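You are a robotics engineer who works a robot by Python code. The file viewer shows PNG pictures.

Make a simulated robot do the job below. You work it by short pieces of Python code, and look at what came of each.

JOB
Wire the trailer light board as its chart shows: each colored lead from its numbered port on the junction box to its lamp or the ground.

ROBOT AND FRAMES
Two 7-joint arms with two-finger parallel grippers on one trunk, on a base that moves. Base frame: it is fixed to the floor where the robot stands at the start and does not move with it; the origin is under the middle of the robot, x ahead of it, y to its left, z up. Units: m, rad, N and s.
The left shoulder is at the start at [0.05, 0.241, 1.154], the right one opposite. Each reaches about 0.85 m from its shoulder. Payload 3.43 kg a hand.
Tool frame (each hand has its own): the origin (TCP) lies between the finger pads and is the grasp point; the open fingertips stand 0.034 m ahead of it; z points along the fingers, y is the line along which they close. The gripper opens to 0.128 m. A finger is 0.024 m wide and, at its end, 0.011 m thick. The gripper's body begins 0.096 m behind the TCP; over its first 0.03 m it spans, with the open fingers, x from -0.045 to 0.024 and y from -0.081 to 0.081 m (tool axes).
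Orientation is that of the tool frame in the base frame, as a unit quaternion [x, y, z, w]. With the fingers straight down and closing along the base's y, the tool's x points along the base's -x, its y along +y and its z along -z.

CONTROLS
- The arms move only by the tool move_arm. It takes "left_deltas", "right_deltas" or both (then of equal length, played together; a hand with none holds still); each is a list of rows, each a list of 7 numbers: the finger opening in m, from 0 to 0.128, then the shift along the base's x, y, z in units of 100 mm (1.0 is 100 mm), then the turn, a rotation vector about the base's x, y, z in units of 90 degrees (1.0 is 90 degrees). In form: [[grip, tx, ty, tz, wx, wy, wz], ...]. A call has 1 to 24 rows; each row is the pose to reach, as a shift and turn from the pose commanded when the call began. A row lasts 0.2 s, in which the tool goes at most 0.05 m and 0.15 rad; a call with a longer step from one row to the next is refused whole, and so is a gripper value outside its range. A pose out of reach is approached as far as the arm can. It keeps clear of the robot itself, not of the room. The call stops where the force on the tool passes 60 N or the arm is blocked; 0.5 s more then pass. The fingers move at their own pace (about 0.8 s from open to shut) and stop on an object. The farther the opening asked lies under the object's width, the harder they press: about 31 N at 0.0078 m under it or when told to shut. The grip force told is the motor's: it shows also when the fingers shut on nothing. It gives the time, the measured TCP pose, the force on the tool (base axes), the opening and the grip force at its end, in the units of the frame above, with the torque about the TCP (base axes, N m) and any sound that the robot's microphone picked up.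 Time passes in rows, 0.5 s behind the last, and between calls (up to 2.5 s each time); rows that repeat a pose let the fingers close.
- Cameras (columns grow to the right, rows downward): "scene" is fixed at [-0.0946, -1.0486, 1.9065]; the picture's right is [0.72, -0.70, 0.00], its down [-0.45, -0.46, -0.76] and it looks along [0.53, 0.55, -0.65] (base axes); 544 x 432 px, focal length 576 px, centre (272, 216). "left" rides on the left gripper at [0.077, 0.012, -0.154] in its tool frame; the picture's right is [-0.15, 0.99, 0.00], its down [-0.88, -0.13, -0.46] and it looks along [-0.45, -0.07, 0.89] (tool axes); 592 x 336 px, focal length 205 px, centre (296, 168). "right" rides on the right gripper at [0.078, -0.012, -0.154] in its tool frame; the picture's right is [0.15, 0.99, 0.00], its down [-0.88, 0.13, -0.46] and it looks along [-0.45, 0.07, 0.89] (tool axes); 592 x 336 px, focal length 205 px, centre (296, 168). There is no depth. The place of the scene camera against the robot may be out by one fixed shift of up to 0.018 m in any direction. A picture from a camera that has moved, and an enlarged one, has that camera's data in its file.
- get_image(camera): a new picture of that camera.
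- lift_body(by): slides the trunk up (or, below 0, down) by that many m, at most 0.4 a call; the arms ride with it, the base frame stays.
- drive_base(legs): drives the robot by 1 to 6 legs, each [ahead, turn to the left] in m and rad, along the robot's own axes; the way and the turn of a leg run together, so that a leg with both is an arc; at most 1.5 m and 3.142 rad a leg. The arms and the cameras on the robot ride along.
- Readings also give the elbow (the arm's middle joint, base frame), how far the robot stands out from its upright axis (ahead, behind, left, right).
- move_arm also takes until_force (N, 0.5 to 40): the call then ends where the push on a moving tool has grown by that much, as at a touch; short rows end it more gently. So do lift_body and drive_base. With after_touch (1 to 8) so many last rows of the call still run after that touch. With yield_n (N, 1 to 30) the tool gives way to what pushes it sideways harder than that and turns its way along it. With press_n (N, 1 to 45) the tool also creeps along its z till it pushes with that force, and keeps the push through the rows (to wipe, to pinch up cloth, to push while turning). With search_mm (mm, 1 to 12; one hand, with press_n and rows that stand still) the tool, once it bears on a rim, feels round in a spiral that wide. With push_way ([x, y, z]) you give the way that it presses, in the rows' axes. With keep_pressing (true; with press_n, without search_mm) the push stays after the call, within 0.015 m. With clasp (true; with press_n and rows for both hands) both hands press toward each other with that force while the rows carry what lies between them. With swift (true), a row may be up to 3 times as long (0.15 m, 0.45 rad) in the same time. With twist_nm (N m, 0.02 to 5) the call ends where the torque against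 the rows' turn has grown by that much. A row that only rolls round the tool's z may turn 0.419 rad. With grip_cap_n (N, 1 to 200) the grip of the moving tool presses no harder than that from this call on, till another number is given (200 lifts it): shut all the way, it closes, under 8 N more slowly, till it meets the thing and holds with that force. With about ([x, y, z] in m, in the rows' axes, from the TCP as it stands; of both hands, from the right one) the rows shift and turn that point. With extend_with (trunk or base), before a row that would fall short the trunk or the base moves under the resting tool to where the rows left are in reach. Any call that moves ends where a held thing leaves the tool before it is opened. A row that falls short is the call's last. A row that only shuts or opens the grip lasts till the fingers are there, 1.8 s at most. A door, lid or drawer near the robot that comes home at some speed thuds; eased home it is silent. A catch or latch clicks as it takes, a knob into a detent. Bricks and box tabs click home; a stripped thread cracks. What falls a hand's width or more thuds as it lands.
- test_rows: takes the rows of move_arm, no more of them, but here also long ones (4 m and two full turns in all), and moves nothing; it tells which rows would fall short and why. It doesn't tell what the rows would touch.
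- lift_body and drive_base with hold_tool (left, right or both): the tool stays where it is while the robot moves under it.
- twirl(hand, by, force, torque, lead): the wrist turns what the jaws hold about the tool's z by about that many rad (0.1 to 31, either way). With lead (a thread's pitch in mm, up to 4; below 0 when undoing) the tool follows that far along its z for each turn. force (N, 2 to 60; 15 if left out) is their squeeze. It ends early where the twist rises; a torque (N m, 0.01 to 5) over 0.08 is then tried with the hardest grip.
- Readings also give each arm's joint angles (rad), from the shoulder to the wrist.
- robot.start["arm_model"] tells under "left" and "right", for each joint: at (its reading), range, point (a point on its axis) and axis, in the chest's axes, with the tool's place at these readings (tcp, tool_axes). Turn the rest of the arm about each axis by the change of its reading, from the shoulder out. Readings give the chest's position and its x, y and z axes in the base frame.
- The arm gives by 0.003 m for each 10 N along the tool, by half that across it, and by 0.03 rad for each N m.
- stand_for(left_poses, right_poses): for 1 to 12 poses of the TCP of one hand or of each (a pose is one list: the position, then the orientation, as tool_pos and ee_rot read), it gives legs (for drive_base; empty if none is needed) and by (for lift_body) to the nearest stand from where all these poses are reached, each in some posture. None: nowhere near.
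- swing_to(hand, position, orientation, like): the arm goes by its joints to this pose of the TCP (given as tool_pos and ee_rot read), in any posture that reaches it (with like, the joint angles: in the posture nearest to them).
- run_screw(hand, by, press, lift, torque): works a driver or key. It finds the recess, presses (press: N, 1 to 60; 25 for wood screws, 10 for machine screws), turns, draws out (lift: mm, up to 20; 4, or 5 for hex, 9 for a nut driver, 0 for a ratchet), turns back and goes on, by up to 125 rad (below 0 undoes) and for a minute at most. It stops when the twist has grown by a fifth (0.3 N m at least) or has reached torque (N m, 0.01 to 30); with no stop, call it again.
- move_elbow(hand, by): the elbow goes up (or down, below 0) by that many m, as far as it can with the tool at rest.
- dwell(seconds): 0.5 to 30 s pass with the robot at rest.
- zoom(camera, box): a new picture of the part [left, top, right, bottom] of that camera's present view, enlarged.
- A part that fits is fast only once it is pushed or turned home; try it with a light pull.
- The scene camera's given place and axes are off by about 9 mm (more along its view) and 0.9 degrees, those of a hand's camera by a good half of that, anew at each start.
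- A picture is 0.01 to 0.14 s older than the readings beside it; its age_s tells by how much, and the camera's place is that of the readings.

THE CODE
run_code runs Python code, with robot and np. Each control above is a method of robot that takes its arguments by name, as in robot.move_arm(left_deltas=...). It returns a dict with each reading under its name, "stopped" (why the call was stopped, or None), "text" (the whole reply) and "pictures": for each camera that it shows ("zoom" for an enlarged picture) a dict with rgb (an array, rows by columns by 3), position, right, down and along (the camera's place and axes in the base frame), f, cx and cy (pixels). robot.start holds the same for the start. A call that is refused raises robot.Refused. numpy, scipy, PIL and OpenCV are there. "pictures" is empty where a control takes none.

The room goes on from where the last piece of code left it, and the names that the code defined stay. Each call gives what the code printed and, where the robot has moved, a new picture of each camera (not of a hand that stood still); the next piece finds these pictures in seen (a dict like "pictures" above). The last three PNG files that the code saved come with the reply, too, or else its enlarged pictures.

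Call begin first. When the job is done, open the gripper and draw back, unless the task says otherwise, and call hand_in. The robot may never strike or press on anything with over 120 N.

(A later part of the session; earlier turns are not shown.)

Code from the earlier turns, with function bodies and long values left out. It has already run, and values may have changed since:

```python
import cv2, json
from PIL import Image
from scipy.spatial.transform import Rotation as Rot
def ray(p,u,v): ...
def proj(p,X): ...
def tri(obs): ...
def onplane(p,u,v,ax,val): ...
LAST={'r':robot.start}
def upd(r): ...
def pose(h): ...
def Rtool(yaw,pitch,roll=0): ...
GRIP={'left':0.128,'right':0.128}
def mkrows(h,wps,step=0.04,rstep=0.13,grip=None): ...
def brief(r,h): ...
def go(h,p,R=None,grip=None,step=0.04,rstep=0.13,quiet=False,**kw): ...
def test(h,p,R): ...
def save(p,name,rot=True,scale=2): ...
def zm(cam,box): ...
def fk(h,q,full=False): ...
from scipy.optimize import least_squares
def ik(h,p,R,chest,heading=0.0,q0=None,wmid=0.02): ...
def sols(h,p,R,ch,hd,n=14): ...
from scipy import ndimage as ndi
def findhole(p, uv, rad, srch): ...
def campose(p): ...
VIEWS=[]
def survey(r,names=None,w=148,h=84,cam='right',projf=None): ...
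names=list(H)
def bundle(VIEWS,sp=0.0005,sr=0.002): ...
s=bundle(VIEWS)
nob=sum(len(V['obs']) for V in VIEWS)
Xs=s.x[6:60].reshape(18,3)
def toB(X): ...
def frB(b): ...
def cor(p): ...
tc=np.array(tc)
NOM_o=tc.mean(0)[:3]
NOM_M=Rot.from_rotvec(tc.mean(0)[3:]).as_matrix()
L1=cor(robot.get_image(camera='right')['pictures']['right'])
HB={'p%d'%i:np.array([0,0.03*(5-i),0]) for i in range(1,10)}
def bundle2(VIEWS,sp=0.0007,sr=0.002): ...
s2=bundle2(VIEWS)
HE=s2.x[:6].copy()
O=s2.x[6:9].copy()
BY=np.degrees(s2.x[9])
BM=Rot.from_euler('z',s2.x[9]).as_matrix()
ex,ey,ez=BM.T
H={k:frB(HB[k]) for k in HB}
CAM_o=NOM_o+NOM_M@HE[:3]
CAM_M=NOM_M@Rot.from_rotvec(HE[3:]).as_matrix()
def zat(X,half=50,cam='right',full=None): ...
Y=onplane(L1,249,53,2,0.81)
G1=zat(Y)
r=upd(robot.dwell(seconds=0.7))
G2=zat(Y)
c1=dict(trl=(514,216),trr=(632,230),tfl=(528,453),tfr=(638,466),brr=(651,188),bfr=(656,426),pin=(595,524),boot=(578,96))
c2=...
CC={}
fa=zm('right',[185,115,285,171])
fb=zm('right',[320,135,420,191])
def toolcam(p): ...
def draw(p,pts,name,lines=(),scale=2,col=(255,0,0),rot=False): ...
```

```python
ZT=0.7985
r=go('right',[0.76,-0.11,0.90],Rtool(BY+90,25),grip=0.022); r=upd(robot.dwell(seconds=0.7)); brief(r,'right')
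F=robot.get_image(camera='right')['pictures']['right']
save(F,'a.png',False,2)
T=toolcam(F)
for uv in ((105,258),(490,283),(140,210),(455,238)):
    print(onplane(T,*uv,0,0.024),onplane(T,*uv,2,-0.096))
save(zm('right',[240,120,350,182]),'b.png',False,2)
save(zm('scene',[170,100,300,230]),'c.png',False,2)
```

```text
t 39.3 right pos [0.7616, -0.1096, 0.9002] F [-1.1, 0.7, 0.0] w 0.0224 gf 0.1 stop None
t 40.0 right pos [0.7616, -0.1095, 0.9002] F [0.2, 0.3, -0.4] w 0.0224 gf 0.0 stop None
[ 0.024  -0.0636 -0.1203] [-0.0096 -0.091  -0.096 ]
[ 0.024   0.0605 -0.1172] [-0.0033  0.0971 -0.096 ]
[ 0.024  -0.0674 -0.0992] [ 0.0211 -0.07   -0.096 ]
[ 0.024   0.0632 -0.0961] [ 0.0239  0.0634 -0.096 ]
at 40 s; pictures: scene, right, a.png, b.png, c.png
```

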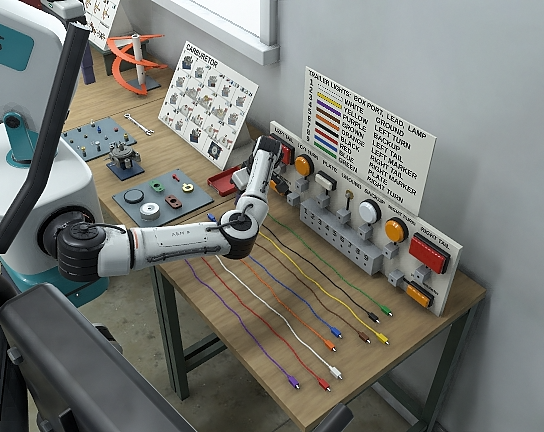

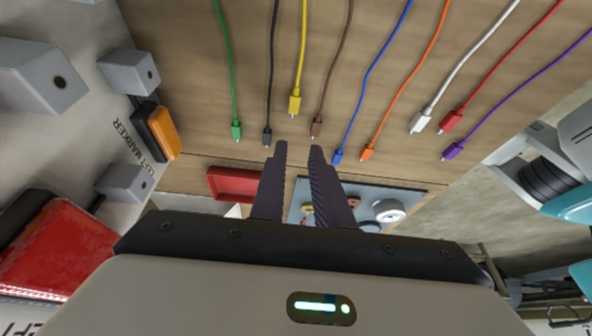

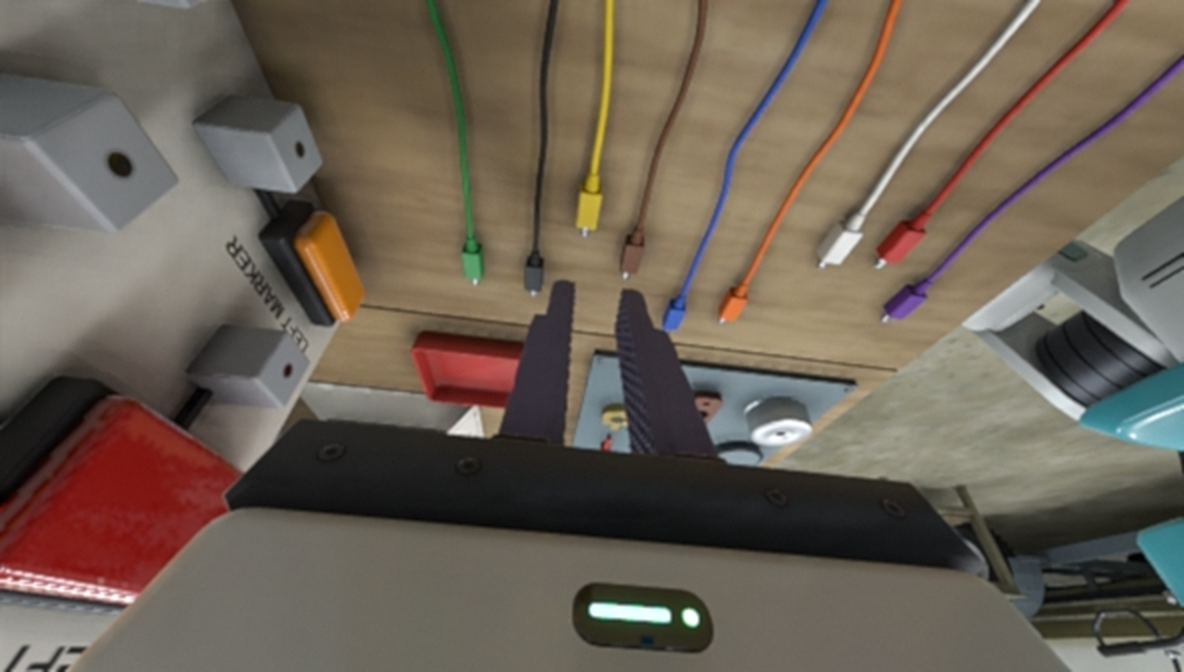

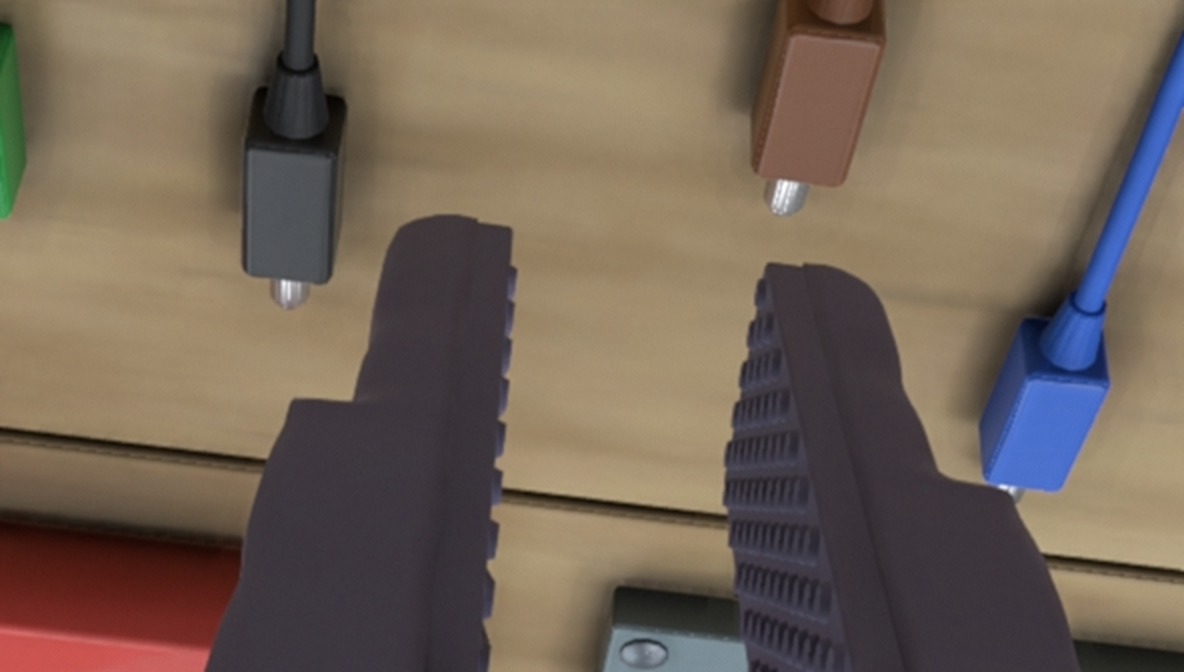

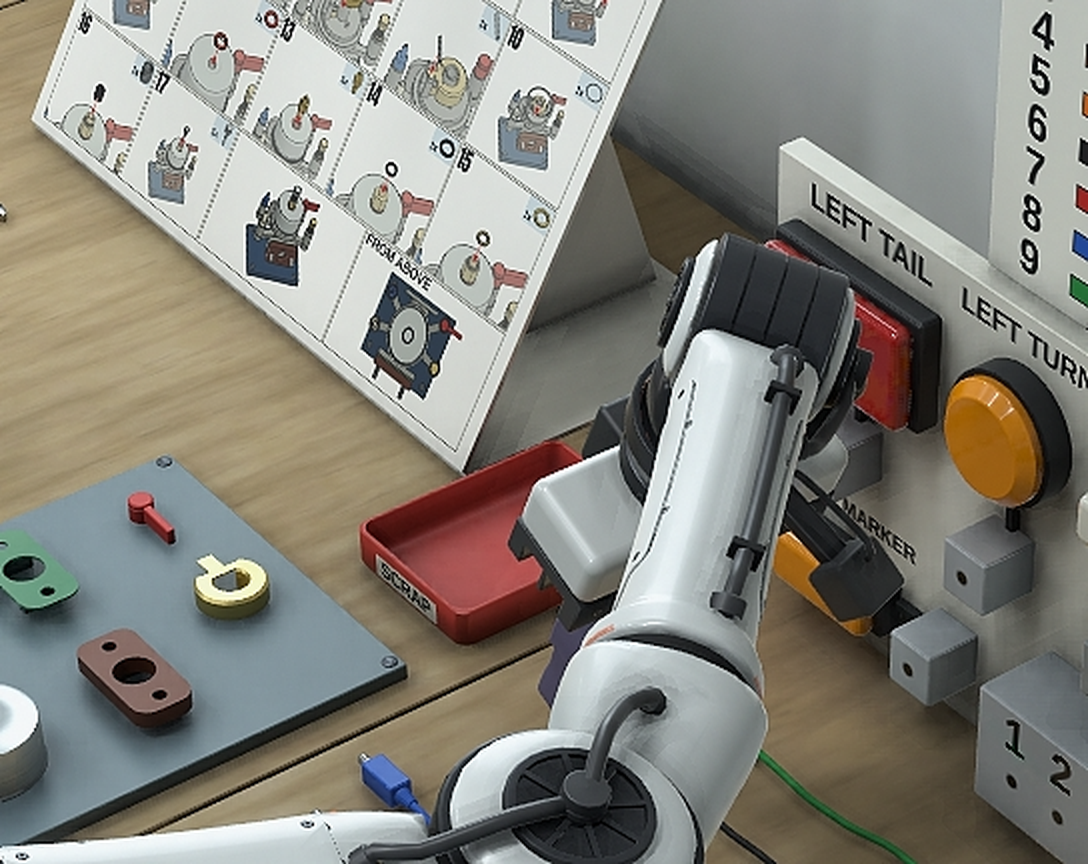

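```python
T=toolcam(zm('right',[240,120,350,182]))
a_=onplane(T,513/2,229/2,2,0.034); b_=onplane(T,767/2,263/2,2,0.034); print(a_,b_,(a_+b_)/2)
FMID=(a_+b_)/2
DIM=dict(L=0.024,W=0.012,Hh=0.011,pin=0.010,pr=0.0024)
def corners(D=None):
    D=D or DIM
    return np.array([[x,y,z] for x in(-D['L'],0) for y in(-D['W']/2,D['W']/2) for z in(-D['Hh']/2,D['Hh']/2)])
EDGES=[(i,j) for i in range(8) for j in range(i+1,8) if bin(i^j).count('1')==1]
def silpts(p,t,R,D=None,n=14,rr=0.0008):
    # sample points on the silhouette of the rounded box, in plug frame; with flags
    D=D or DIM; C=corners(D); cam=R.inv().apply(p['position']-t); out=[]
    ctr=np.array([-D['L']/2,0,0]); half=np.array([D['L'],D['W'],D['Hh']])/2
    for i,j in EDGES:
        ax={4:0,2:1,1:2}[i^j]; oth=[a for a in range(3) if a!=ax]
        sg=np.sign(C[i]-ctr); vis=[(cam[a]-C[i][a])*sg[a]>0 for a in oth]
        if vis[0]==vis[1]: continue
        e=np.zeros(3); e[ax]=1; m=(C[i]+C[j])/2; nrm=np.cross(e,cam-m); nrm/=np.linalg.norm(nrm)
        if nrm@(m-ctr)<0: nrm=-nrm
        ins=np.zeros(3); ins[oth]=-sg[oth]*rr
        k=n if ax==0 else max(4,n*2//3)
        for s_ in np.linspace(0.1,0.9,k):
            X=C[i]+(C[j]-C[i])*s_+ins+nrm*rr
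            # skip where boot (rear) or pin (front) cross the outline
            hid=False
            for (xa,xb,ra) in ((-D['L']-0.02,-D['L'],0.0045),):
                d=(cam-X)/np.linalg.norm(cam-X)
                for tt in np.linspace(0,0.03,16):
                    Q=X+d*tt
                    if xa<Q[0]<xb+0.001 and np.hypot(Q[1],Q[2])<ra: hid=True;break
            if not hid: out.append((X,nrm))
    return np.array([o[0] for o in out]),np.array([o[1] for o in out])
def labim(p,sig=0.8):
    im=cv2.cvtColor(np.asarray(p['rgb']).astype(np.float32)/255,cv2.COLOR_RGB2Lab); im=cv2.GaussianBlur(im,(0,0),sig); return im
def samp(im,uv):
    return np.stack([ndi.map_coordinates(im[...,c],[uv[...,1]-0.5,uv[...,0]-0.5],order=1,mode='nearest') for c in range(3)],-1)
def edgeobs(p,im,t,R,rng_,D=None,mask=None,wl=0.5):
    X,N=silpts(p,t,R,D)
    if mask is not None:
        k=mask(X); X,N=X[k],N[k]
    uv=proj(p,t+R.apply(X)); n=proj(p,t+R.apply(X+N*0.001))-uv; n/=np.linalg.norm(n,axis=1)[:,None]
    ss=np.arange(-rng_,rng_+0.01,0.25); Q=uv[:,None]+n[:,None]*ss[None,:,None]
    g=(samp(im,Q+n[:,None]*0.7)-samp(im,Q-n[:,None]*0.7))*[wl,1,1]; g=np.linalg.norm(g,axis=-1)*np.exp(-0.5*(ss/(rng_*1.2))**2)
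    i=g.argmax(1); return X,n,Q[np.arange(len(i)),i],g.max(1)
def plugdraw(p,t,R,name,col=(255,0,255),extra=(),scale=2):
    C=t+R.apply(corners()); tip=t+R.apply([DIM['pin'],0,0])
    return draw(p,[tip]+list(extra),name,[(C[i],C[j]) for i,j in EDGES]+[(t,tip)],col=col,scale=scale)
# joint fit of dims on G1,G2 (each with own small offset)
t0=(CC['tfl']+CC['tfr'])/2-[0,0,0.005]; d=(CC['tfl']+CC['tfr']-CC['trl']-CC['trr']); yw=np.arctan2(d[1],d[0])
x=np.r_[t0,yw,0.024,0.012,0.011,0,0,0]
ims=[labim(G1),labim(G2)]
for rg in (6,4,3,2):
    D=dict(DIM,L=x[4],W=x[5],Hh=x[6]); R_=Rot.from_euler('z',x[3])
    ob=[edgeobs(p,im,x[:3]+k*x[7:10],R_,rg,D) for k,(p,im) in enumerate(zip((G1,G2),ims))]
    sc0=x[4:7].copy()
    def f(y):
        out=[]
        for k,(p,(X,n,q,g)) in enumerate(zip((G1,G2),ob)):
            out+=list(((proj(p,y[:3]+k*y[7:10]+Rot.from_euler('z',y[3]).apply(X*y[4:7]/sc0))-q)*n).sum(1)/0.3)
        return np.r_[out,y[7:10]/0.0005]
    sol=least_squares(f,x,loss='cauchy',x_scale=0.001); x=sol.x; print(x,np.median(np.abs(sol.fun)))
DIM.update(L=x[4],W=x[5],Hh=x[6])
plugdraw(G1,x[:3],Rot.from_euler('z',x[3]),'a.png');plugdraw(G2,x[:3]+x[7:10],Rot.from_euler('z',x[3]),'b.png');
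```

```text
[ 0.0118 -0.0128  0.034 ] [0.0119 0.0113 0.034 ] [ 0.0119 -0.0008  0.034 ]
[ 0.7726 -0.1004  0.8022  1.4584  0.0239  0.0119  0.0116  0.001   0.0015 -0.0002] 0.5506506029817989
[ 0.7723 -0.1009  0.8032  1.4577  0.0237  0.0117  0.0115  0.0003  0.0011 -0.0002] 0.6242703104770975
[ 0.7724 -0.1008  0.803   1.4577  0.0238  0.0117  0.0116  0.0005  0.0013 -0.0002] 0.7105195467866092
[ 0.7724 -0.101   0.8032  1.4573  0.0237  0.0117  0.0115  0.0003  0.0011 -0.0002] 0.6917906182329703
at 40 s; pictures: a.png, b.png
```

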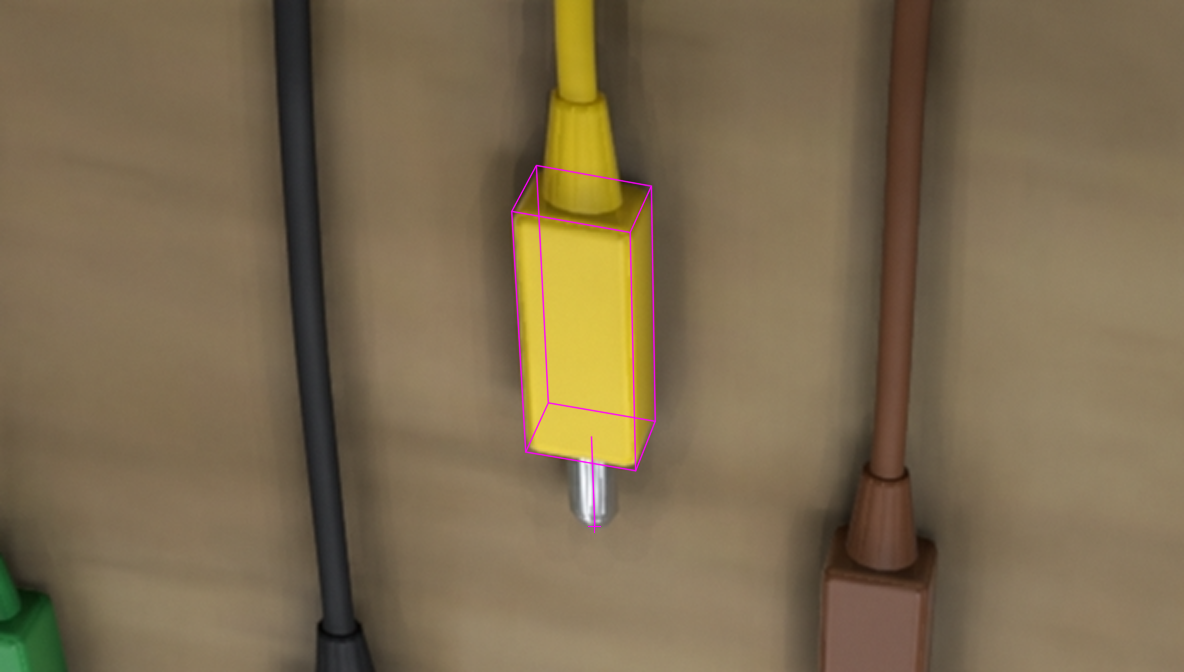

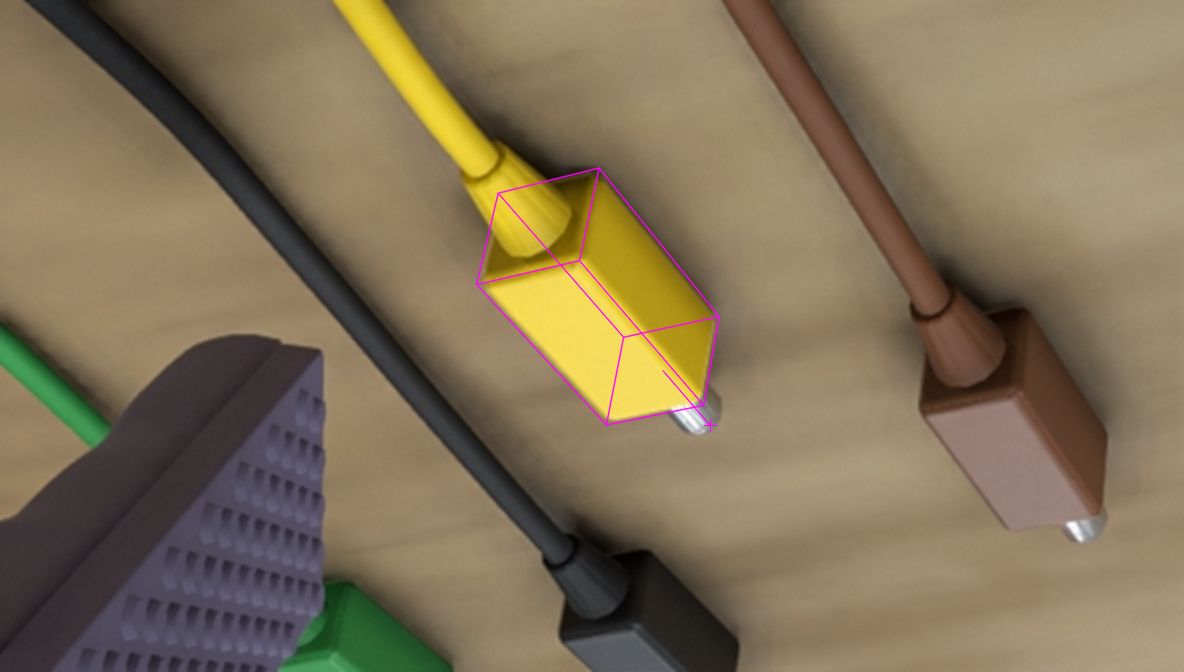

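```python
DIM.update(L=0.024,W=0.012,Hh=0.012)
fm=CAM_M.T@(FMID-CAM_o); fm=fm[:2]/fm[2]
def bundle3(VIEWS,sp=0.0007,sr=0.002):
    n=len(VIEWS)
    def f(x):
        he=x[:6]; Rb=Rot.from_euler('z',x[9]).as_matrix(); dv=x[10:].reshape(n,6); out=[]
        Rh=Rot.from_rotvec(he[3:]).as_matrix()
        for V,d in zip(VIEWS,dv):
            o,M=V['cam']; tp=V['tool'][0]
            o=o+M@he[:3]; M=M@Rh
            Rd=Rot.from_rotvec(d[3:]).as_matrix(); o=tp+Rd@(o-tp)+d[:3]; M=Rd@M
            for k,ob in V['obs'].items():
                c=M.T@(x[6:9]+Rb@HB[k]-o); out+=[(c[0]/c[2]-ob[0])/0.0002,(c[1]/c[2]-ob[1])/0.0002]
        c=(NOM_M@Rh).T@(np.array([0.012,0,0.034])-NOM_o-NOM_M@he[:3])
        return np.r_[out,(dv[:,:3]/sp).ravel(),(dv[:,3:]/sr).ravel(),he[:3]/0.006,he[3:]/0.01,(c[:2]/c[2]-fm)/[0.0005,0.001]]
    return least_squares(f,np.r_[HE,O,np.radians(BY),np.zeros(6*n)],loss='soft_l1',x_scale=0.001)
s2=bundle3(VIEWS); print(s2.x[:10],s2.fun[-2:])
HE=s2.x[:6].copy(); O=s2.x[6:9].copy(); BY=np.degrees(s2.x[9]); BM=Rot.from_euler('z',s2.x[9]).as_matrix(); ex,ey,ez=BM.T
H={k:frB(HB[k]) for k in HB}; ZT=O[2]-0.040
CAM_o=NOM_o+NOM_M@HE[:3]; CAM_M=NOM_M@Rot.from_rotvec(HE[3:]).as_matrix(); print(CAM_o,ZT)
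_sil=silpts
def silpts(p,t,R,D=None,n=14,rr=0.0012): return _sil(p,t,R,D,n,rr)
def Rz(a): return Rot.from_euler('z',np.radians(a))
def fit_table(p,t,yaw,coarse=0.006,cyaw=12,z=None,wl=0.5,mask=None):
    im=labim(p); t=np.array([t[0],t[1],ZT+0.006 if z is None else z])
    if coarse:
        imc=labim(p,2.0); best=(-1,)
        for dy in np.arange(-cyaw,cyaw+0.1,3):
            R=Rz(yaw+dy); tc_=t+Rz(yaw).apply([-0.012,0,0])+R.apply([0.012,0,0]); X,N=silpts(p,tc_,R)
            if mask is not None: k=mask(X); X,N=X[k],N[k]
            g=np.arange(-coarse,coarse+1e-6,0.0006); off=np.array([[a,b,0] for a in g for b in g])
            Pw=tc_+R.apply(X); Nw=R.apply(N)*0.0005
            a=samp(imc,proj(p,Pw[None]+off[:,None]+Nw)); b=samp(imc,proj(p,Pw[None]+off[:,None]-Nw))
            sc=np.sqrt(np.linalg.norm((a-b)*[wl,1,1],axis=-1)).mean(1); i=sc.argmax()
            if sc[i]>best[0]: best=(sc[i],tc_+off[i],yaw+dy)
        _,t,yaw=best
    x=np.array([t[0],t[1],np.radians(yaw)])
    for rg in (5,3,2):
        X,n,q,g=edgeobs(p,im,np.r_[x[:2],t[2]],Rot.from_euler('z',x[2]),rg,mask=mask,wl=wl)
        f=lambda y:((proj(p,np.r_[y[:2],t[2]]+Rot.from_euler('z',y[2]).apply(X))-q)*n).sum(1)/0.5
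        sol=least_squares(f,x,loss='cauchy',x_scale=[0.001,0.001,0.05]); x=sol.x
    return np.r_[x[:2],t[2]],np.degrees(x[2]),np.median(np.abs(sol.fun))*0.5
PITCH=25
def grasp_pose(t,yaw,pitch=None,lean=0,back=0.002,clear=0.0015):
    pitch=PITCH if pitch is None else pitch
    R0=Rtool(0,pitch)
    low=R0.apply([0.012,0,0.034]); fr=R0.apply([-0.012,0,0.034])
    rel=np.array([-back-fr[0],0,-0.006+clear-low[2]])   # TCP in plug frame
    Rl=Rz(yaw)*Rot.from_euler('x',np.radians(lean))
    return np.array(t)+Rl.apply(rel), Rl*R0
def settle(s=0.6): return upd(robot.dwell(seconds=s))
def full(): return cor(robot.get_image(camera='right')['pictures']['right'])
def look_plug(t,yaw,name='a.png',**kw):
    p=zat(np.array(t)+Rz(yaw).apply([-0.012,0,0]),full=FULL['f'])
    t,yaw,e=fit_table(p,t,yaw,**kw); plugdraw(p,t,Rz(yaw),name); print('plug',toB(t)*1000,'yawB',round(yaw-BY,1),'err',round(e,2)); return t,yaw
FULL={'f':full()}
tg_=onplane(FULL['f'],237,135,2,ZT+0.006)
t,yaw=look_plug(tg_,BY+90)
p_,R_=grasp_pose(t,yaw,lean=-8); print(toB(p_),R_.as_matrix())
```

```text
[-0.0038 -0.0013 -0.0087  0.002   0.0091  0.0052  0.861  -0.3588  0.8379 -0.1125] [ 0.0597 -0.0004]
[ 0.0816 -0.016  -0.1618] 0.7978623397463965
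plug [-45.9394 302.1437 -34.    ] yawB 88.7 err 0.26
[-0.0509  0.275  -0.0029] [[-0.0634 -0.9813  0.1817]
 [-0.906   0.1329  0.4019]
 [-0.4185 -0.1392 -0.8975]]
at 40 s; pictures: a.png
```

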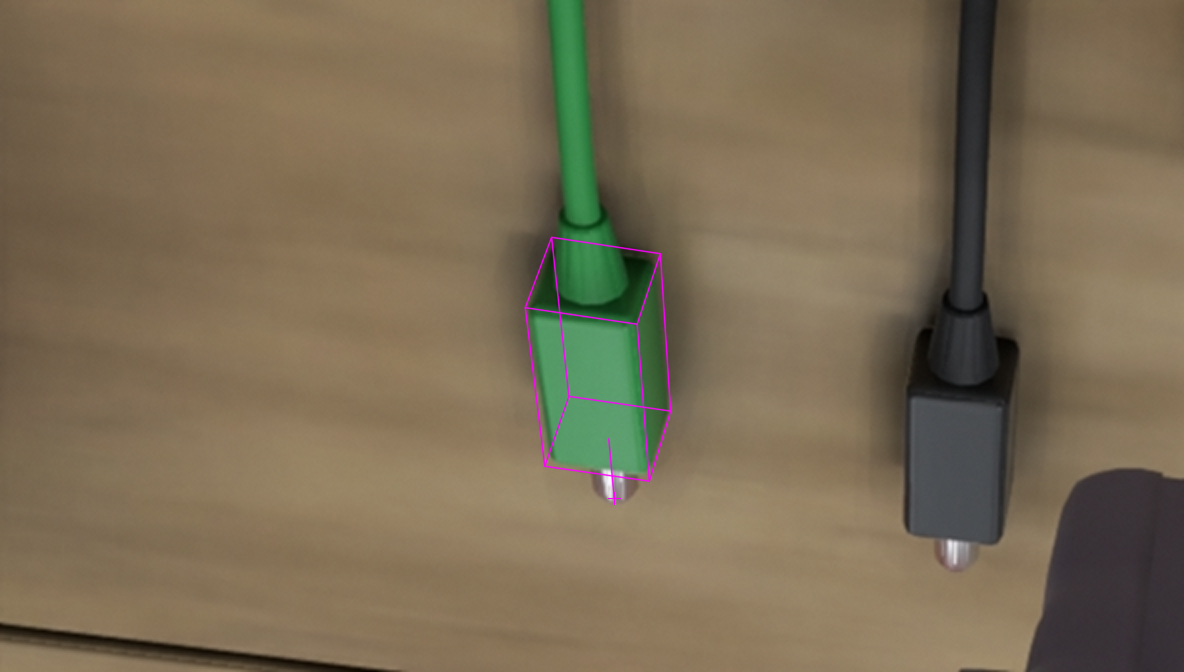

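```python
def hover(t,yaw,lean=0,h=0.035,clear=0.0015,grip=0.022,pitch=None,**kw):
    p_,R_=grasp_pose(t,yaw,lean=lean,clear=clear,pitch=pitch); up=(Rz(yaw)*Rot.from_euler('x',np.radians(lean))).apply([0,0,1])
    r=go('right',p_+up*h,R_,grip=grip,step=0.03,**kw); settle(); FULL['f']=full(); return r
hover(t,yaw,lean=-8,clear=0.0035)
t,yaw=look_plug(t,yaw,coarse=0.003,cyaw=3)
print(LAST['r']['right_joint angles'])
save(zm('scene',[190,110,320,240]),'c.png',False,2)
```

```text
t 41.1 right pos [0.8345, -0.0783, 0.8697] F [-1.0, 0.2, 0.1] w 0.0224 gf 0.0 stop None
plug [-47.247  302.6268 -34.    ] yawB 89.5 err 0.22
[1.358, 0.112, -1.333, 0.731, 1.56, -1.19, -1.03]
at 42 s; pictures: scene, right, a.png, c.png
```

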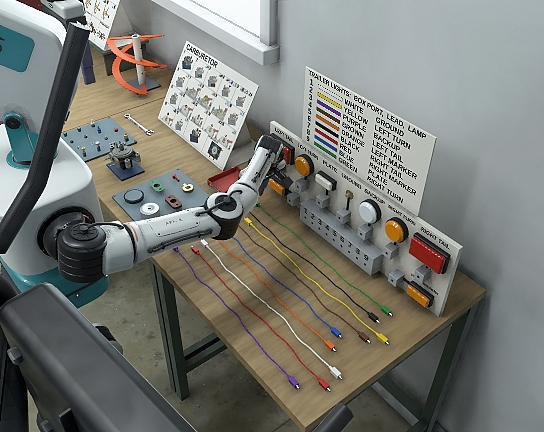

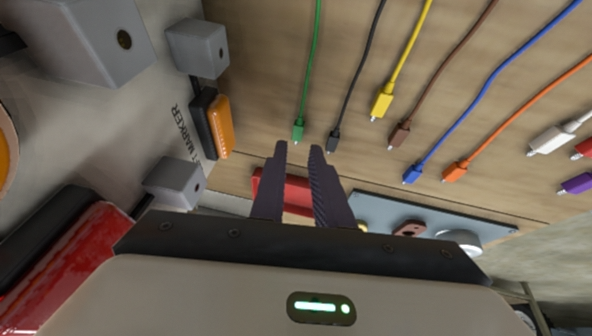

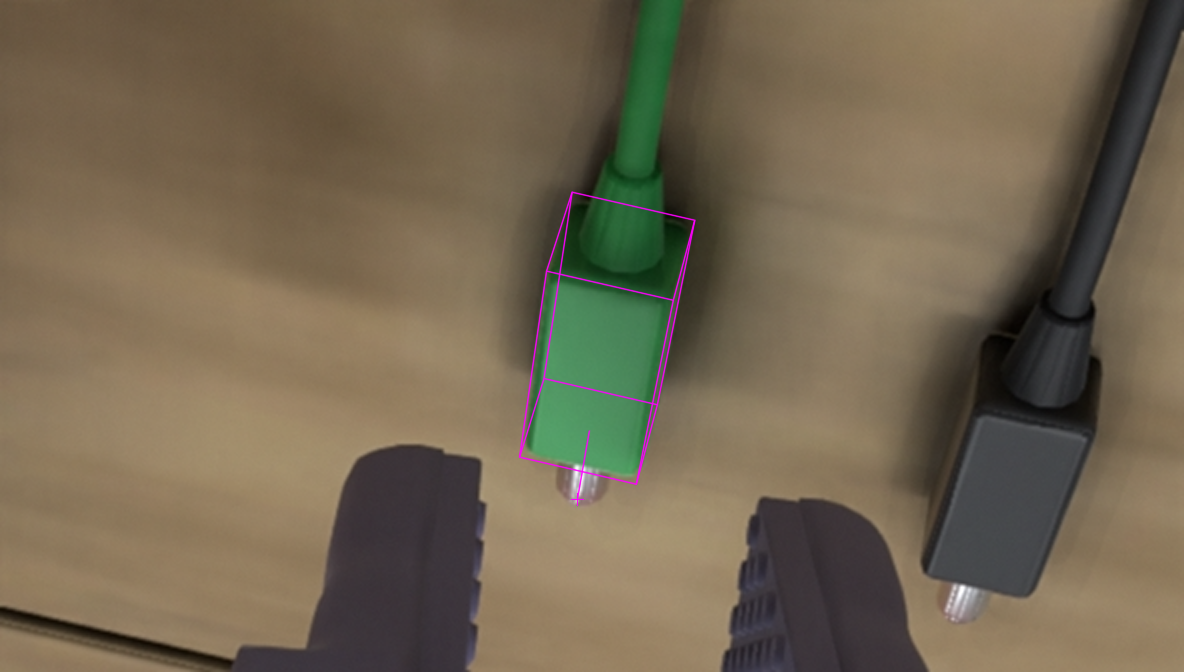

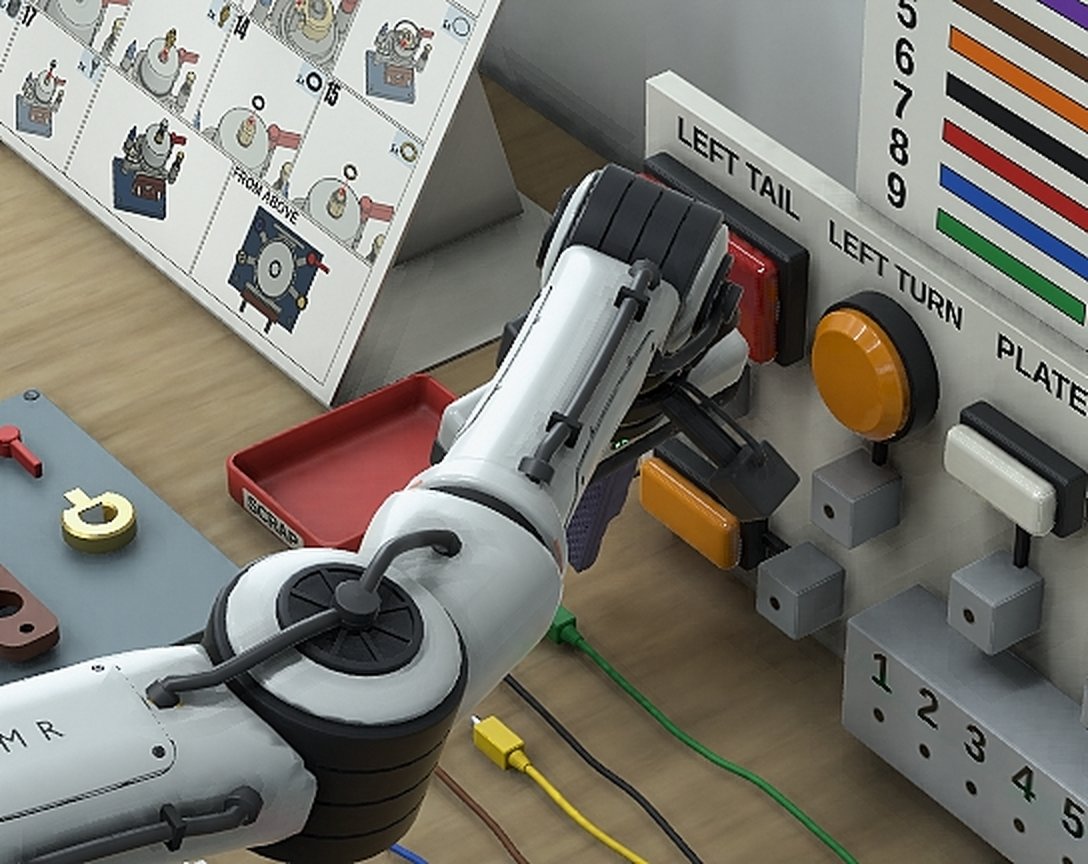

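```python
p_,R_=grasp_pose(t,yaw,lean=-8,clear=0.0035)
r=go('right',p_,R_,step=0.01,until_force=4); settle()
print(p_, toB(p_))
Zg=zm('right',[248,122,348,178])
plugdraw(cor(Zg),t,Rz(yaw),'a.png');
```

```text
t 43.5 right pos [0.84, -0.0774, 0.839] F [0.6, 1.0, 0.6] w 0.0223 gf 0.1 stop None
[ 0.8402 -0.0793  0.8369] [-0.0521  0.2754 -0.0009]
at 44 s; pictures: scene, right, a.png
```

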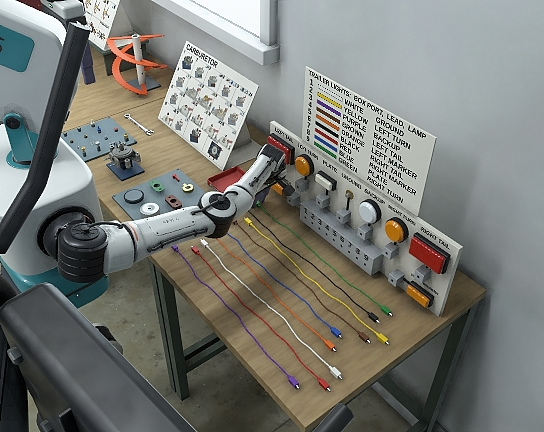

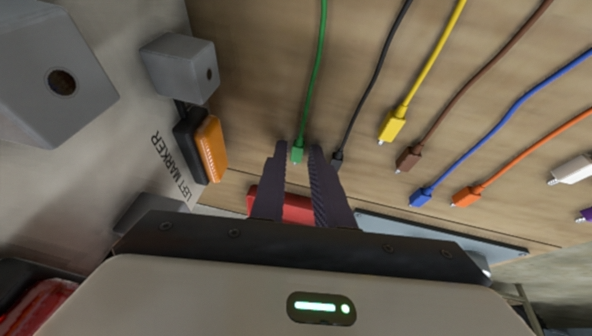

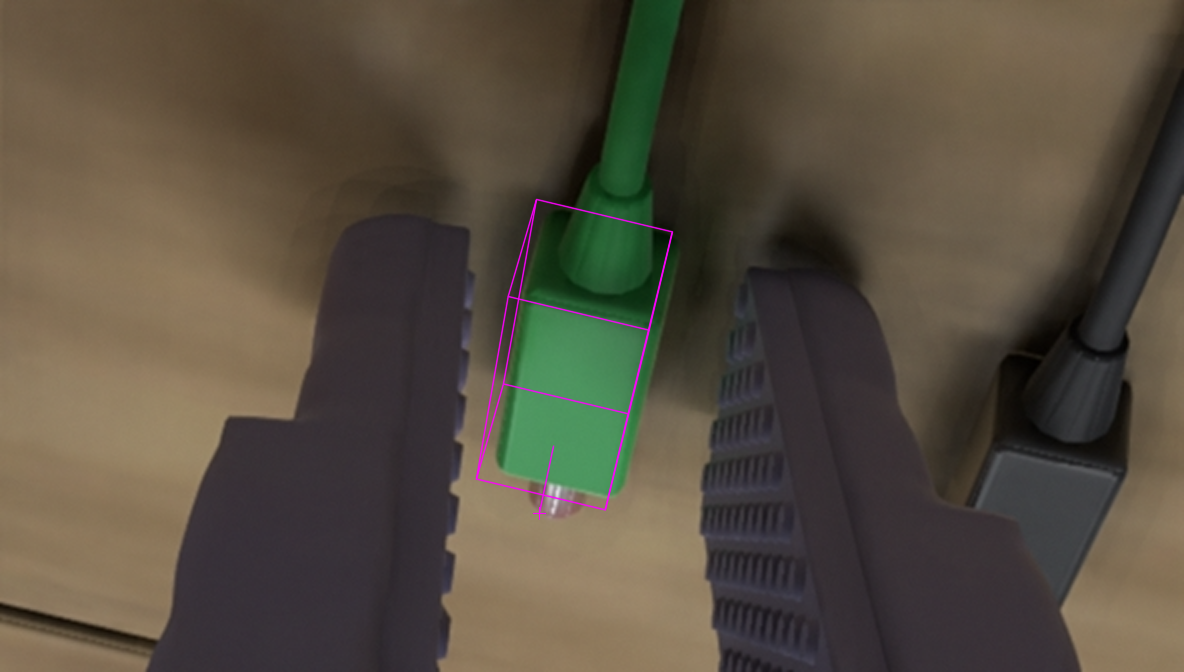

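```python
def rel(d=(0,0,0),rv=(0,0,0),grip=None,n=1,hold=0,quiet=False,**kw):
    if grip is not None: GRIP['right']=grip
    rows=[[GRIP['right']]+[float(x) for x in np.array(d)*10*i/n]+[float(x) for x in np.array(rv)/(np.pi/2)*i/n] for i in range(1,n+1)]
    rows+=[rows[-1]]*hold
    r=upd(robot.move_arm(right_deltas=rows,**kw))
    if not quiet: brief(r,'right')
    return r
r=rel([0,0,-0.0015],until_force=4,hold=2)
r=rel(grip=0.0,hold=2); print(r['text'])
Z1=zm('right',[248,122,348,178])
r=rel(BM@[-0.012,0,0.04],n=4,hold=2)
Z2=zm('right',[248,122,348,178])
save(Z1,'a.png',False,2);save(Z2,'b.png',False,2)
```

```text
t 44.8 right pos [0.8402, -0.0776, 0.8388] F [-1.8, 1.5, 4.0] w 0.0224 gf 0.1 stop None
t 46.0 right pos [0.84, -0.08, 0.8364] F [-0.9, 0.8, 3.6] w 0.0108 gf 31.2 stop None
time_s: 46.0
left_tool_pos: [0.4746, 0.1549, 1.3236]
left_ee_rot: [0.049, 0.999, -0.001, 0.0]
left_contact_force: [-0.4, -0.6, -0.1]
left_mean force: [0.02, -0.05, -0.02]
left_ft_torque: [0.0, 0.03, 0.0]
left_grip_width: 0.128
left_grasp_force: 0.1
left_joint angles: [2.958, 0.6, -2.026, 1.559, -0.468, 2.012, -2.19]
left_elbow: [0.3372, 0.3802, 1.4148]
right_tool_pos: [0.84, -0.08, 0.8364]
right_ee_rot: [-0.657, 0.719, 0.094, 0.206]
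right_contact_force: [-0.9, 0.8, 3.6]
right_mean force: [-1.1, 0.8, 3.44]
right_ft_torque: [0.05, 0.1, -0.06]
right_grip_width: 0.0108
right_grasp_force: 31.2
right_joint angles: [1.321, 0.024, -1.309, 0.532, 1.571, -1.169, -1.175]
right_elbow: [0.52, -0.2695, 1.0812]
right joints allow a turn about the tool's z of: [4.189, -1.745]
trunk travel left (down, up): [-0.328, 0.074]
robot x, y, heading: [0.1875, -0.0076, -0.096]
stands out: [0.707, 0.28, 0.474, 0.298]
chest position: [0.1899, -0.0086, 1.154]
chest axes: [[0.9952, -0.0981, 0.0004], [0.0981, 0.9952, 0.0], [-0.0004, 0.0001, 1.0]]
t 47.4 right pos [0.8295, -0.0779, 0.8762] F [0.5, -0.1, 0.1] w 0.0108 gf 31.4 stop None
at 47 s; pictures: scene, right, a.png, b.png
```

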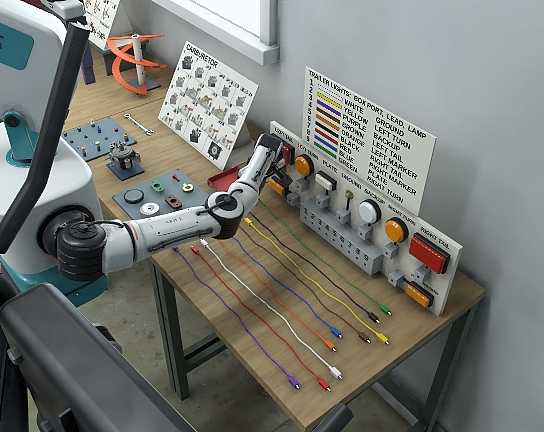

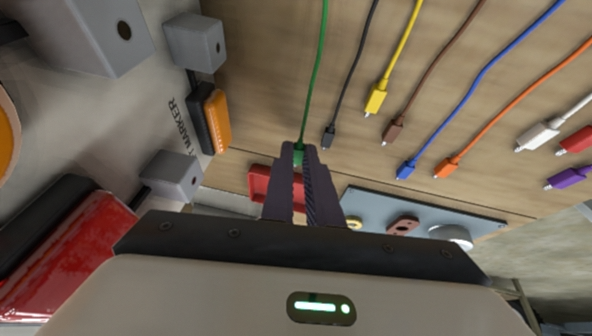

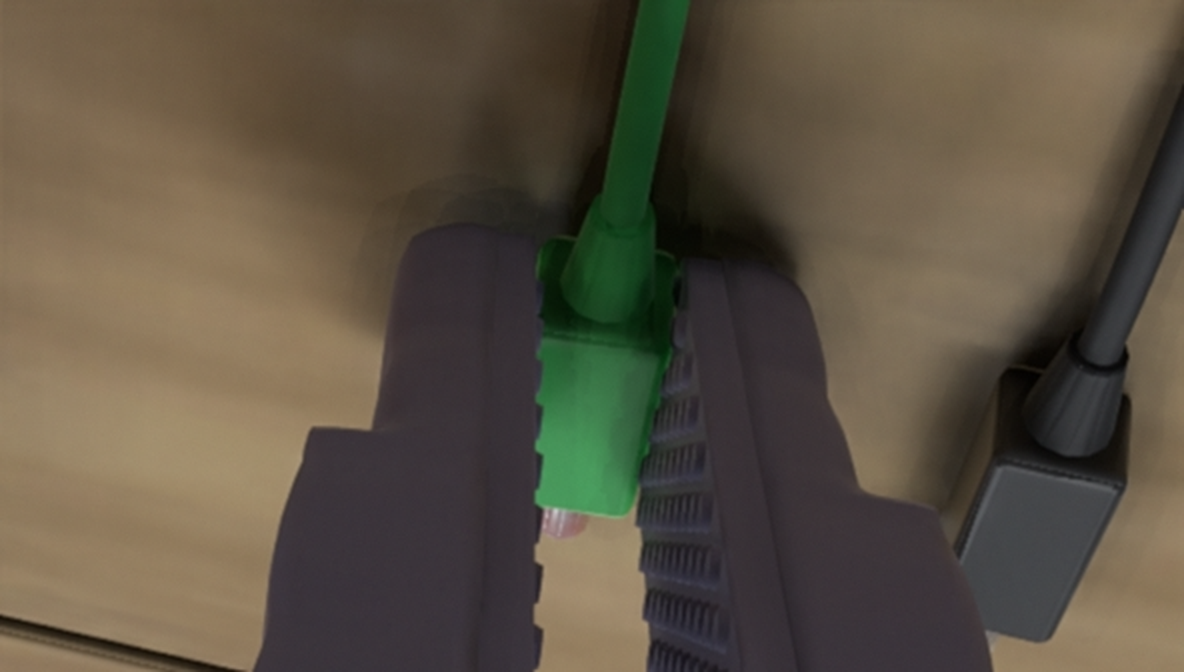

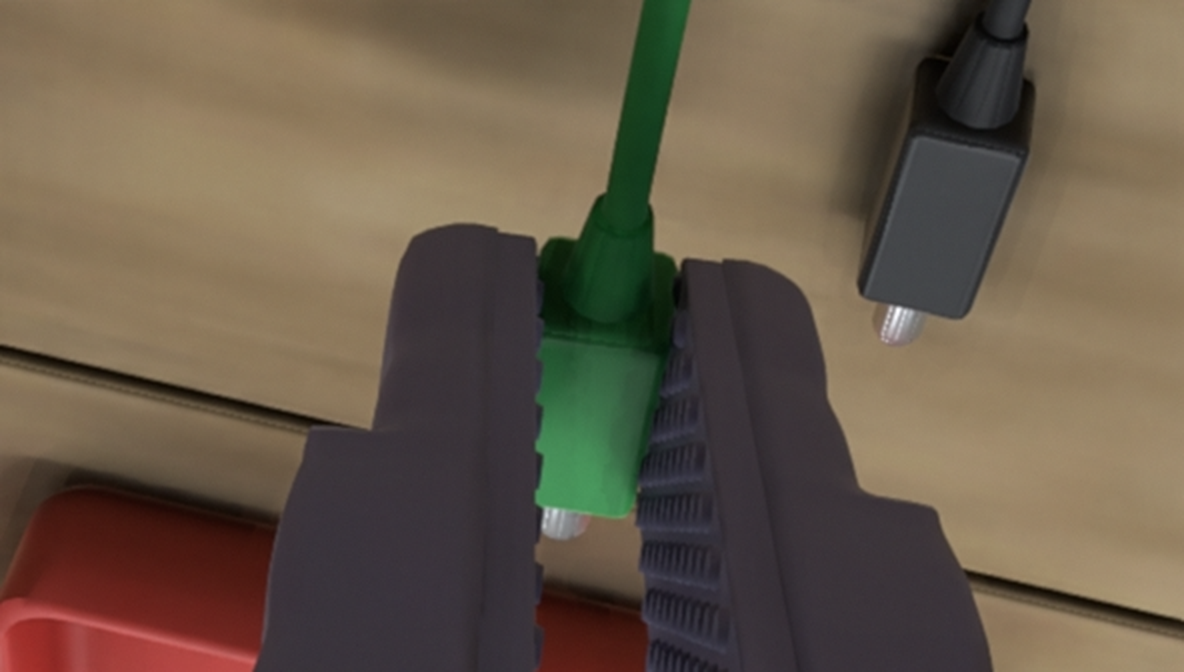

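```python
def path(wps,step=0.025,rstep=0.1,**kw):
    # wps in board frame: (pos, yawB, pitch)
    for b,yw,pt in wps:
        r=go('right',frB(b),Rtool(BY+yw,pt),step=step,rstep=rstep,quiet=True,**kw)
        if r['stopped']: break
    brief(r,'right'); return r
r=path([((-0.09,0.22,0.08),75,25),((-0.13,0.08,0.09),35,25)])
save(robot.get_image(camera='scene')['pictures']['scene'],'a.png',False,1.5)
r=path([((-0.13,-0.10,0.08),0,25),((-0.075,-0.12,0.045),0,25)]); settle()
save(zm('scene',[310,200,410,280]),'b.png',False,2)
save(zm('right',[248,112,348,168]),'c.png',False,2)
```

```text
t 50.6 right pos [0.7402, -0.2646, 0.9296] F [-1.2, -0.3, 0.7] w 0.0108 gf 31.2 stop None
t 54.8 right pos [0.774, -0.4697, 0.8832] F [0.2, 0.0, 0.0] w 0.0108 gf 30.6 stop None
at 55 s; pictures: scene, right, a.png, b.png, c.png
```

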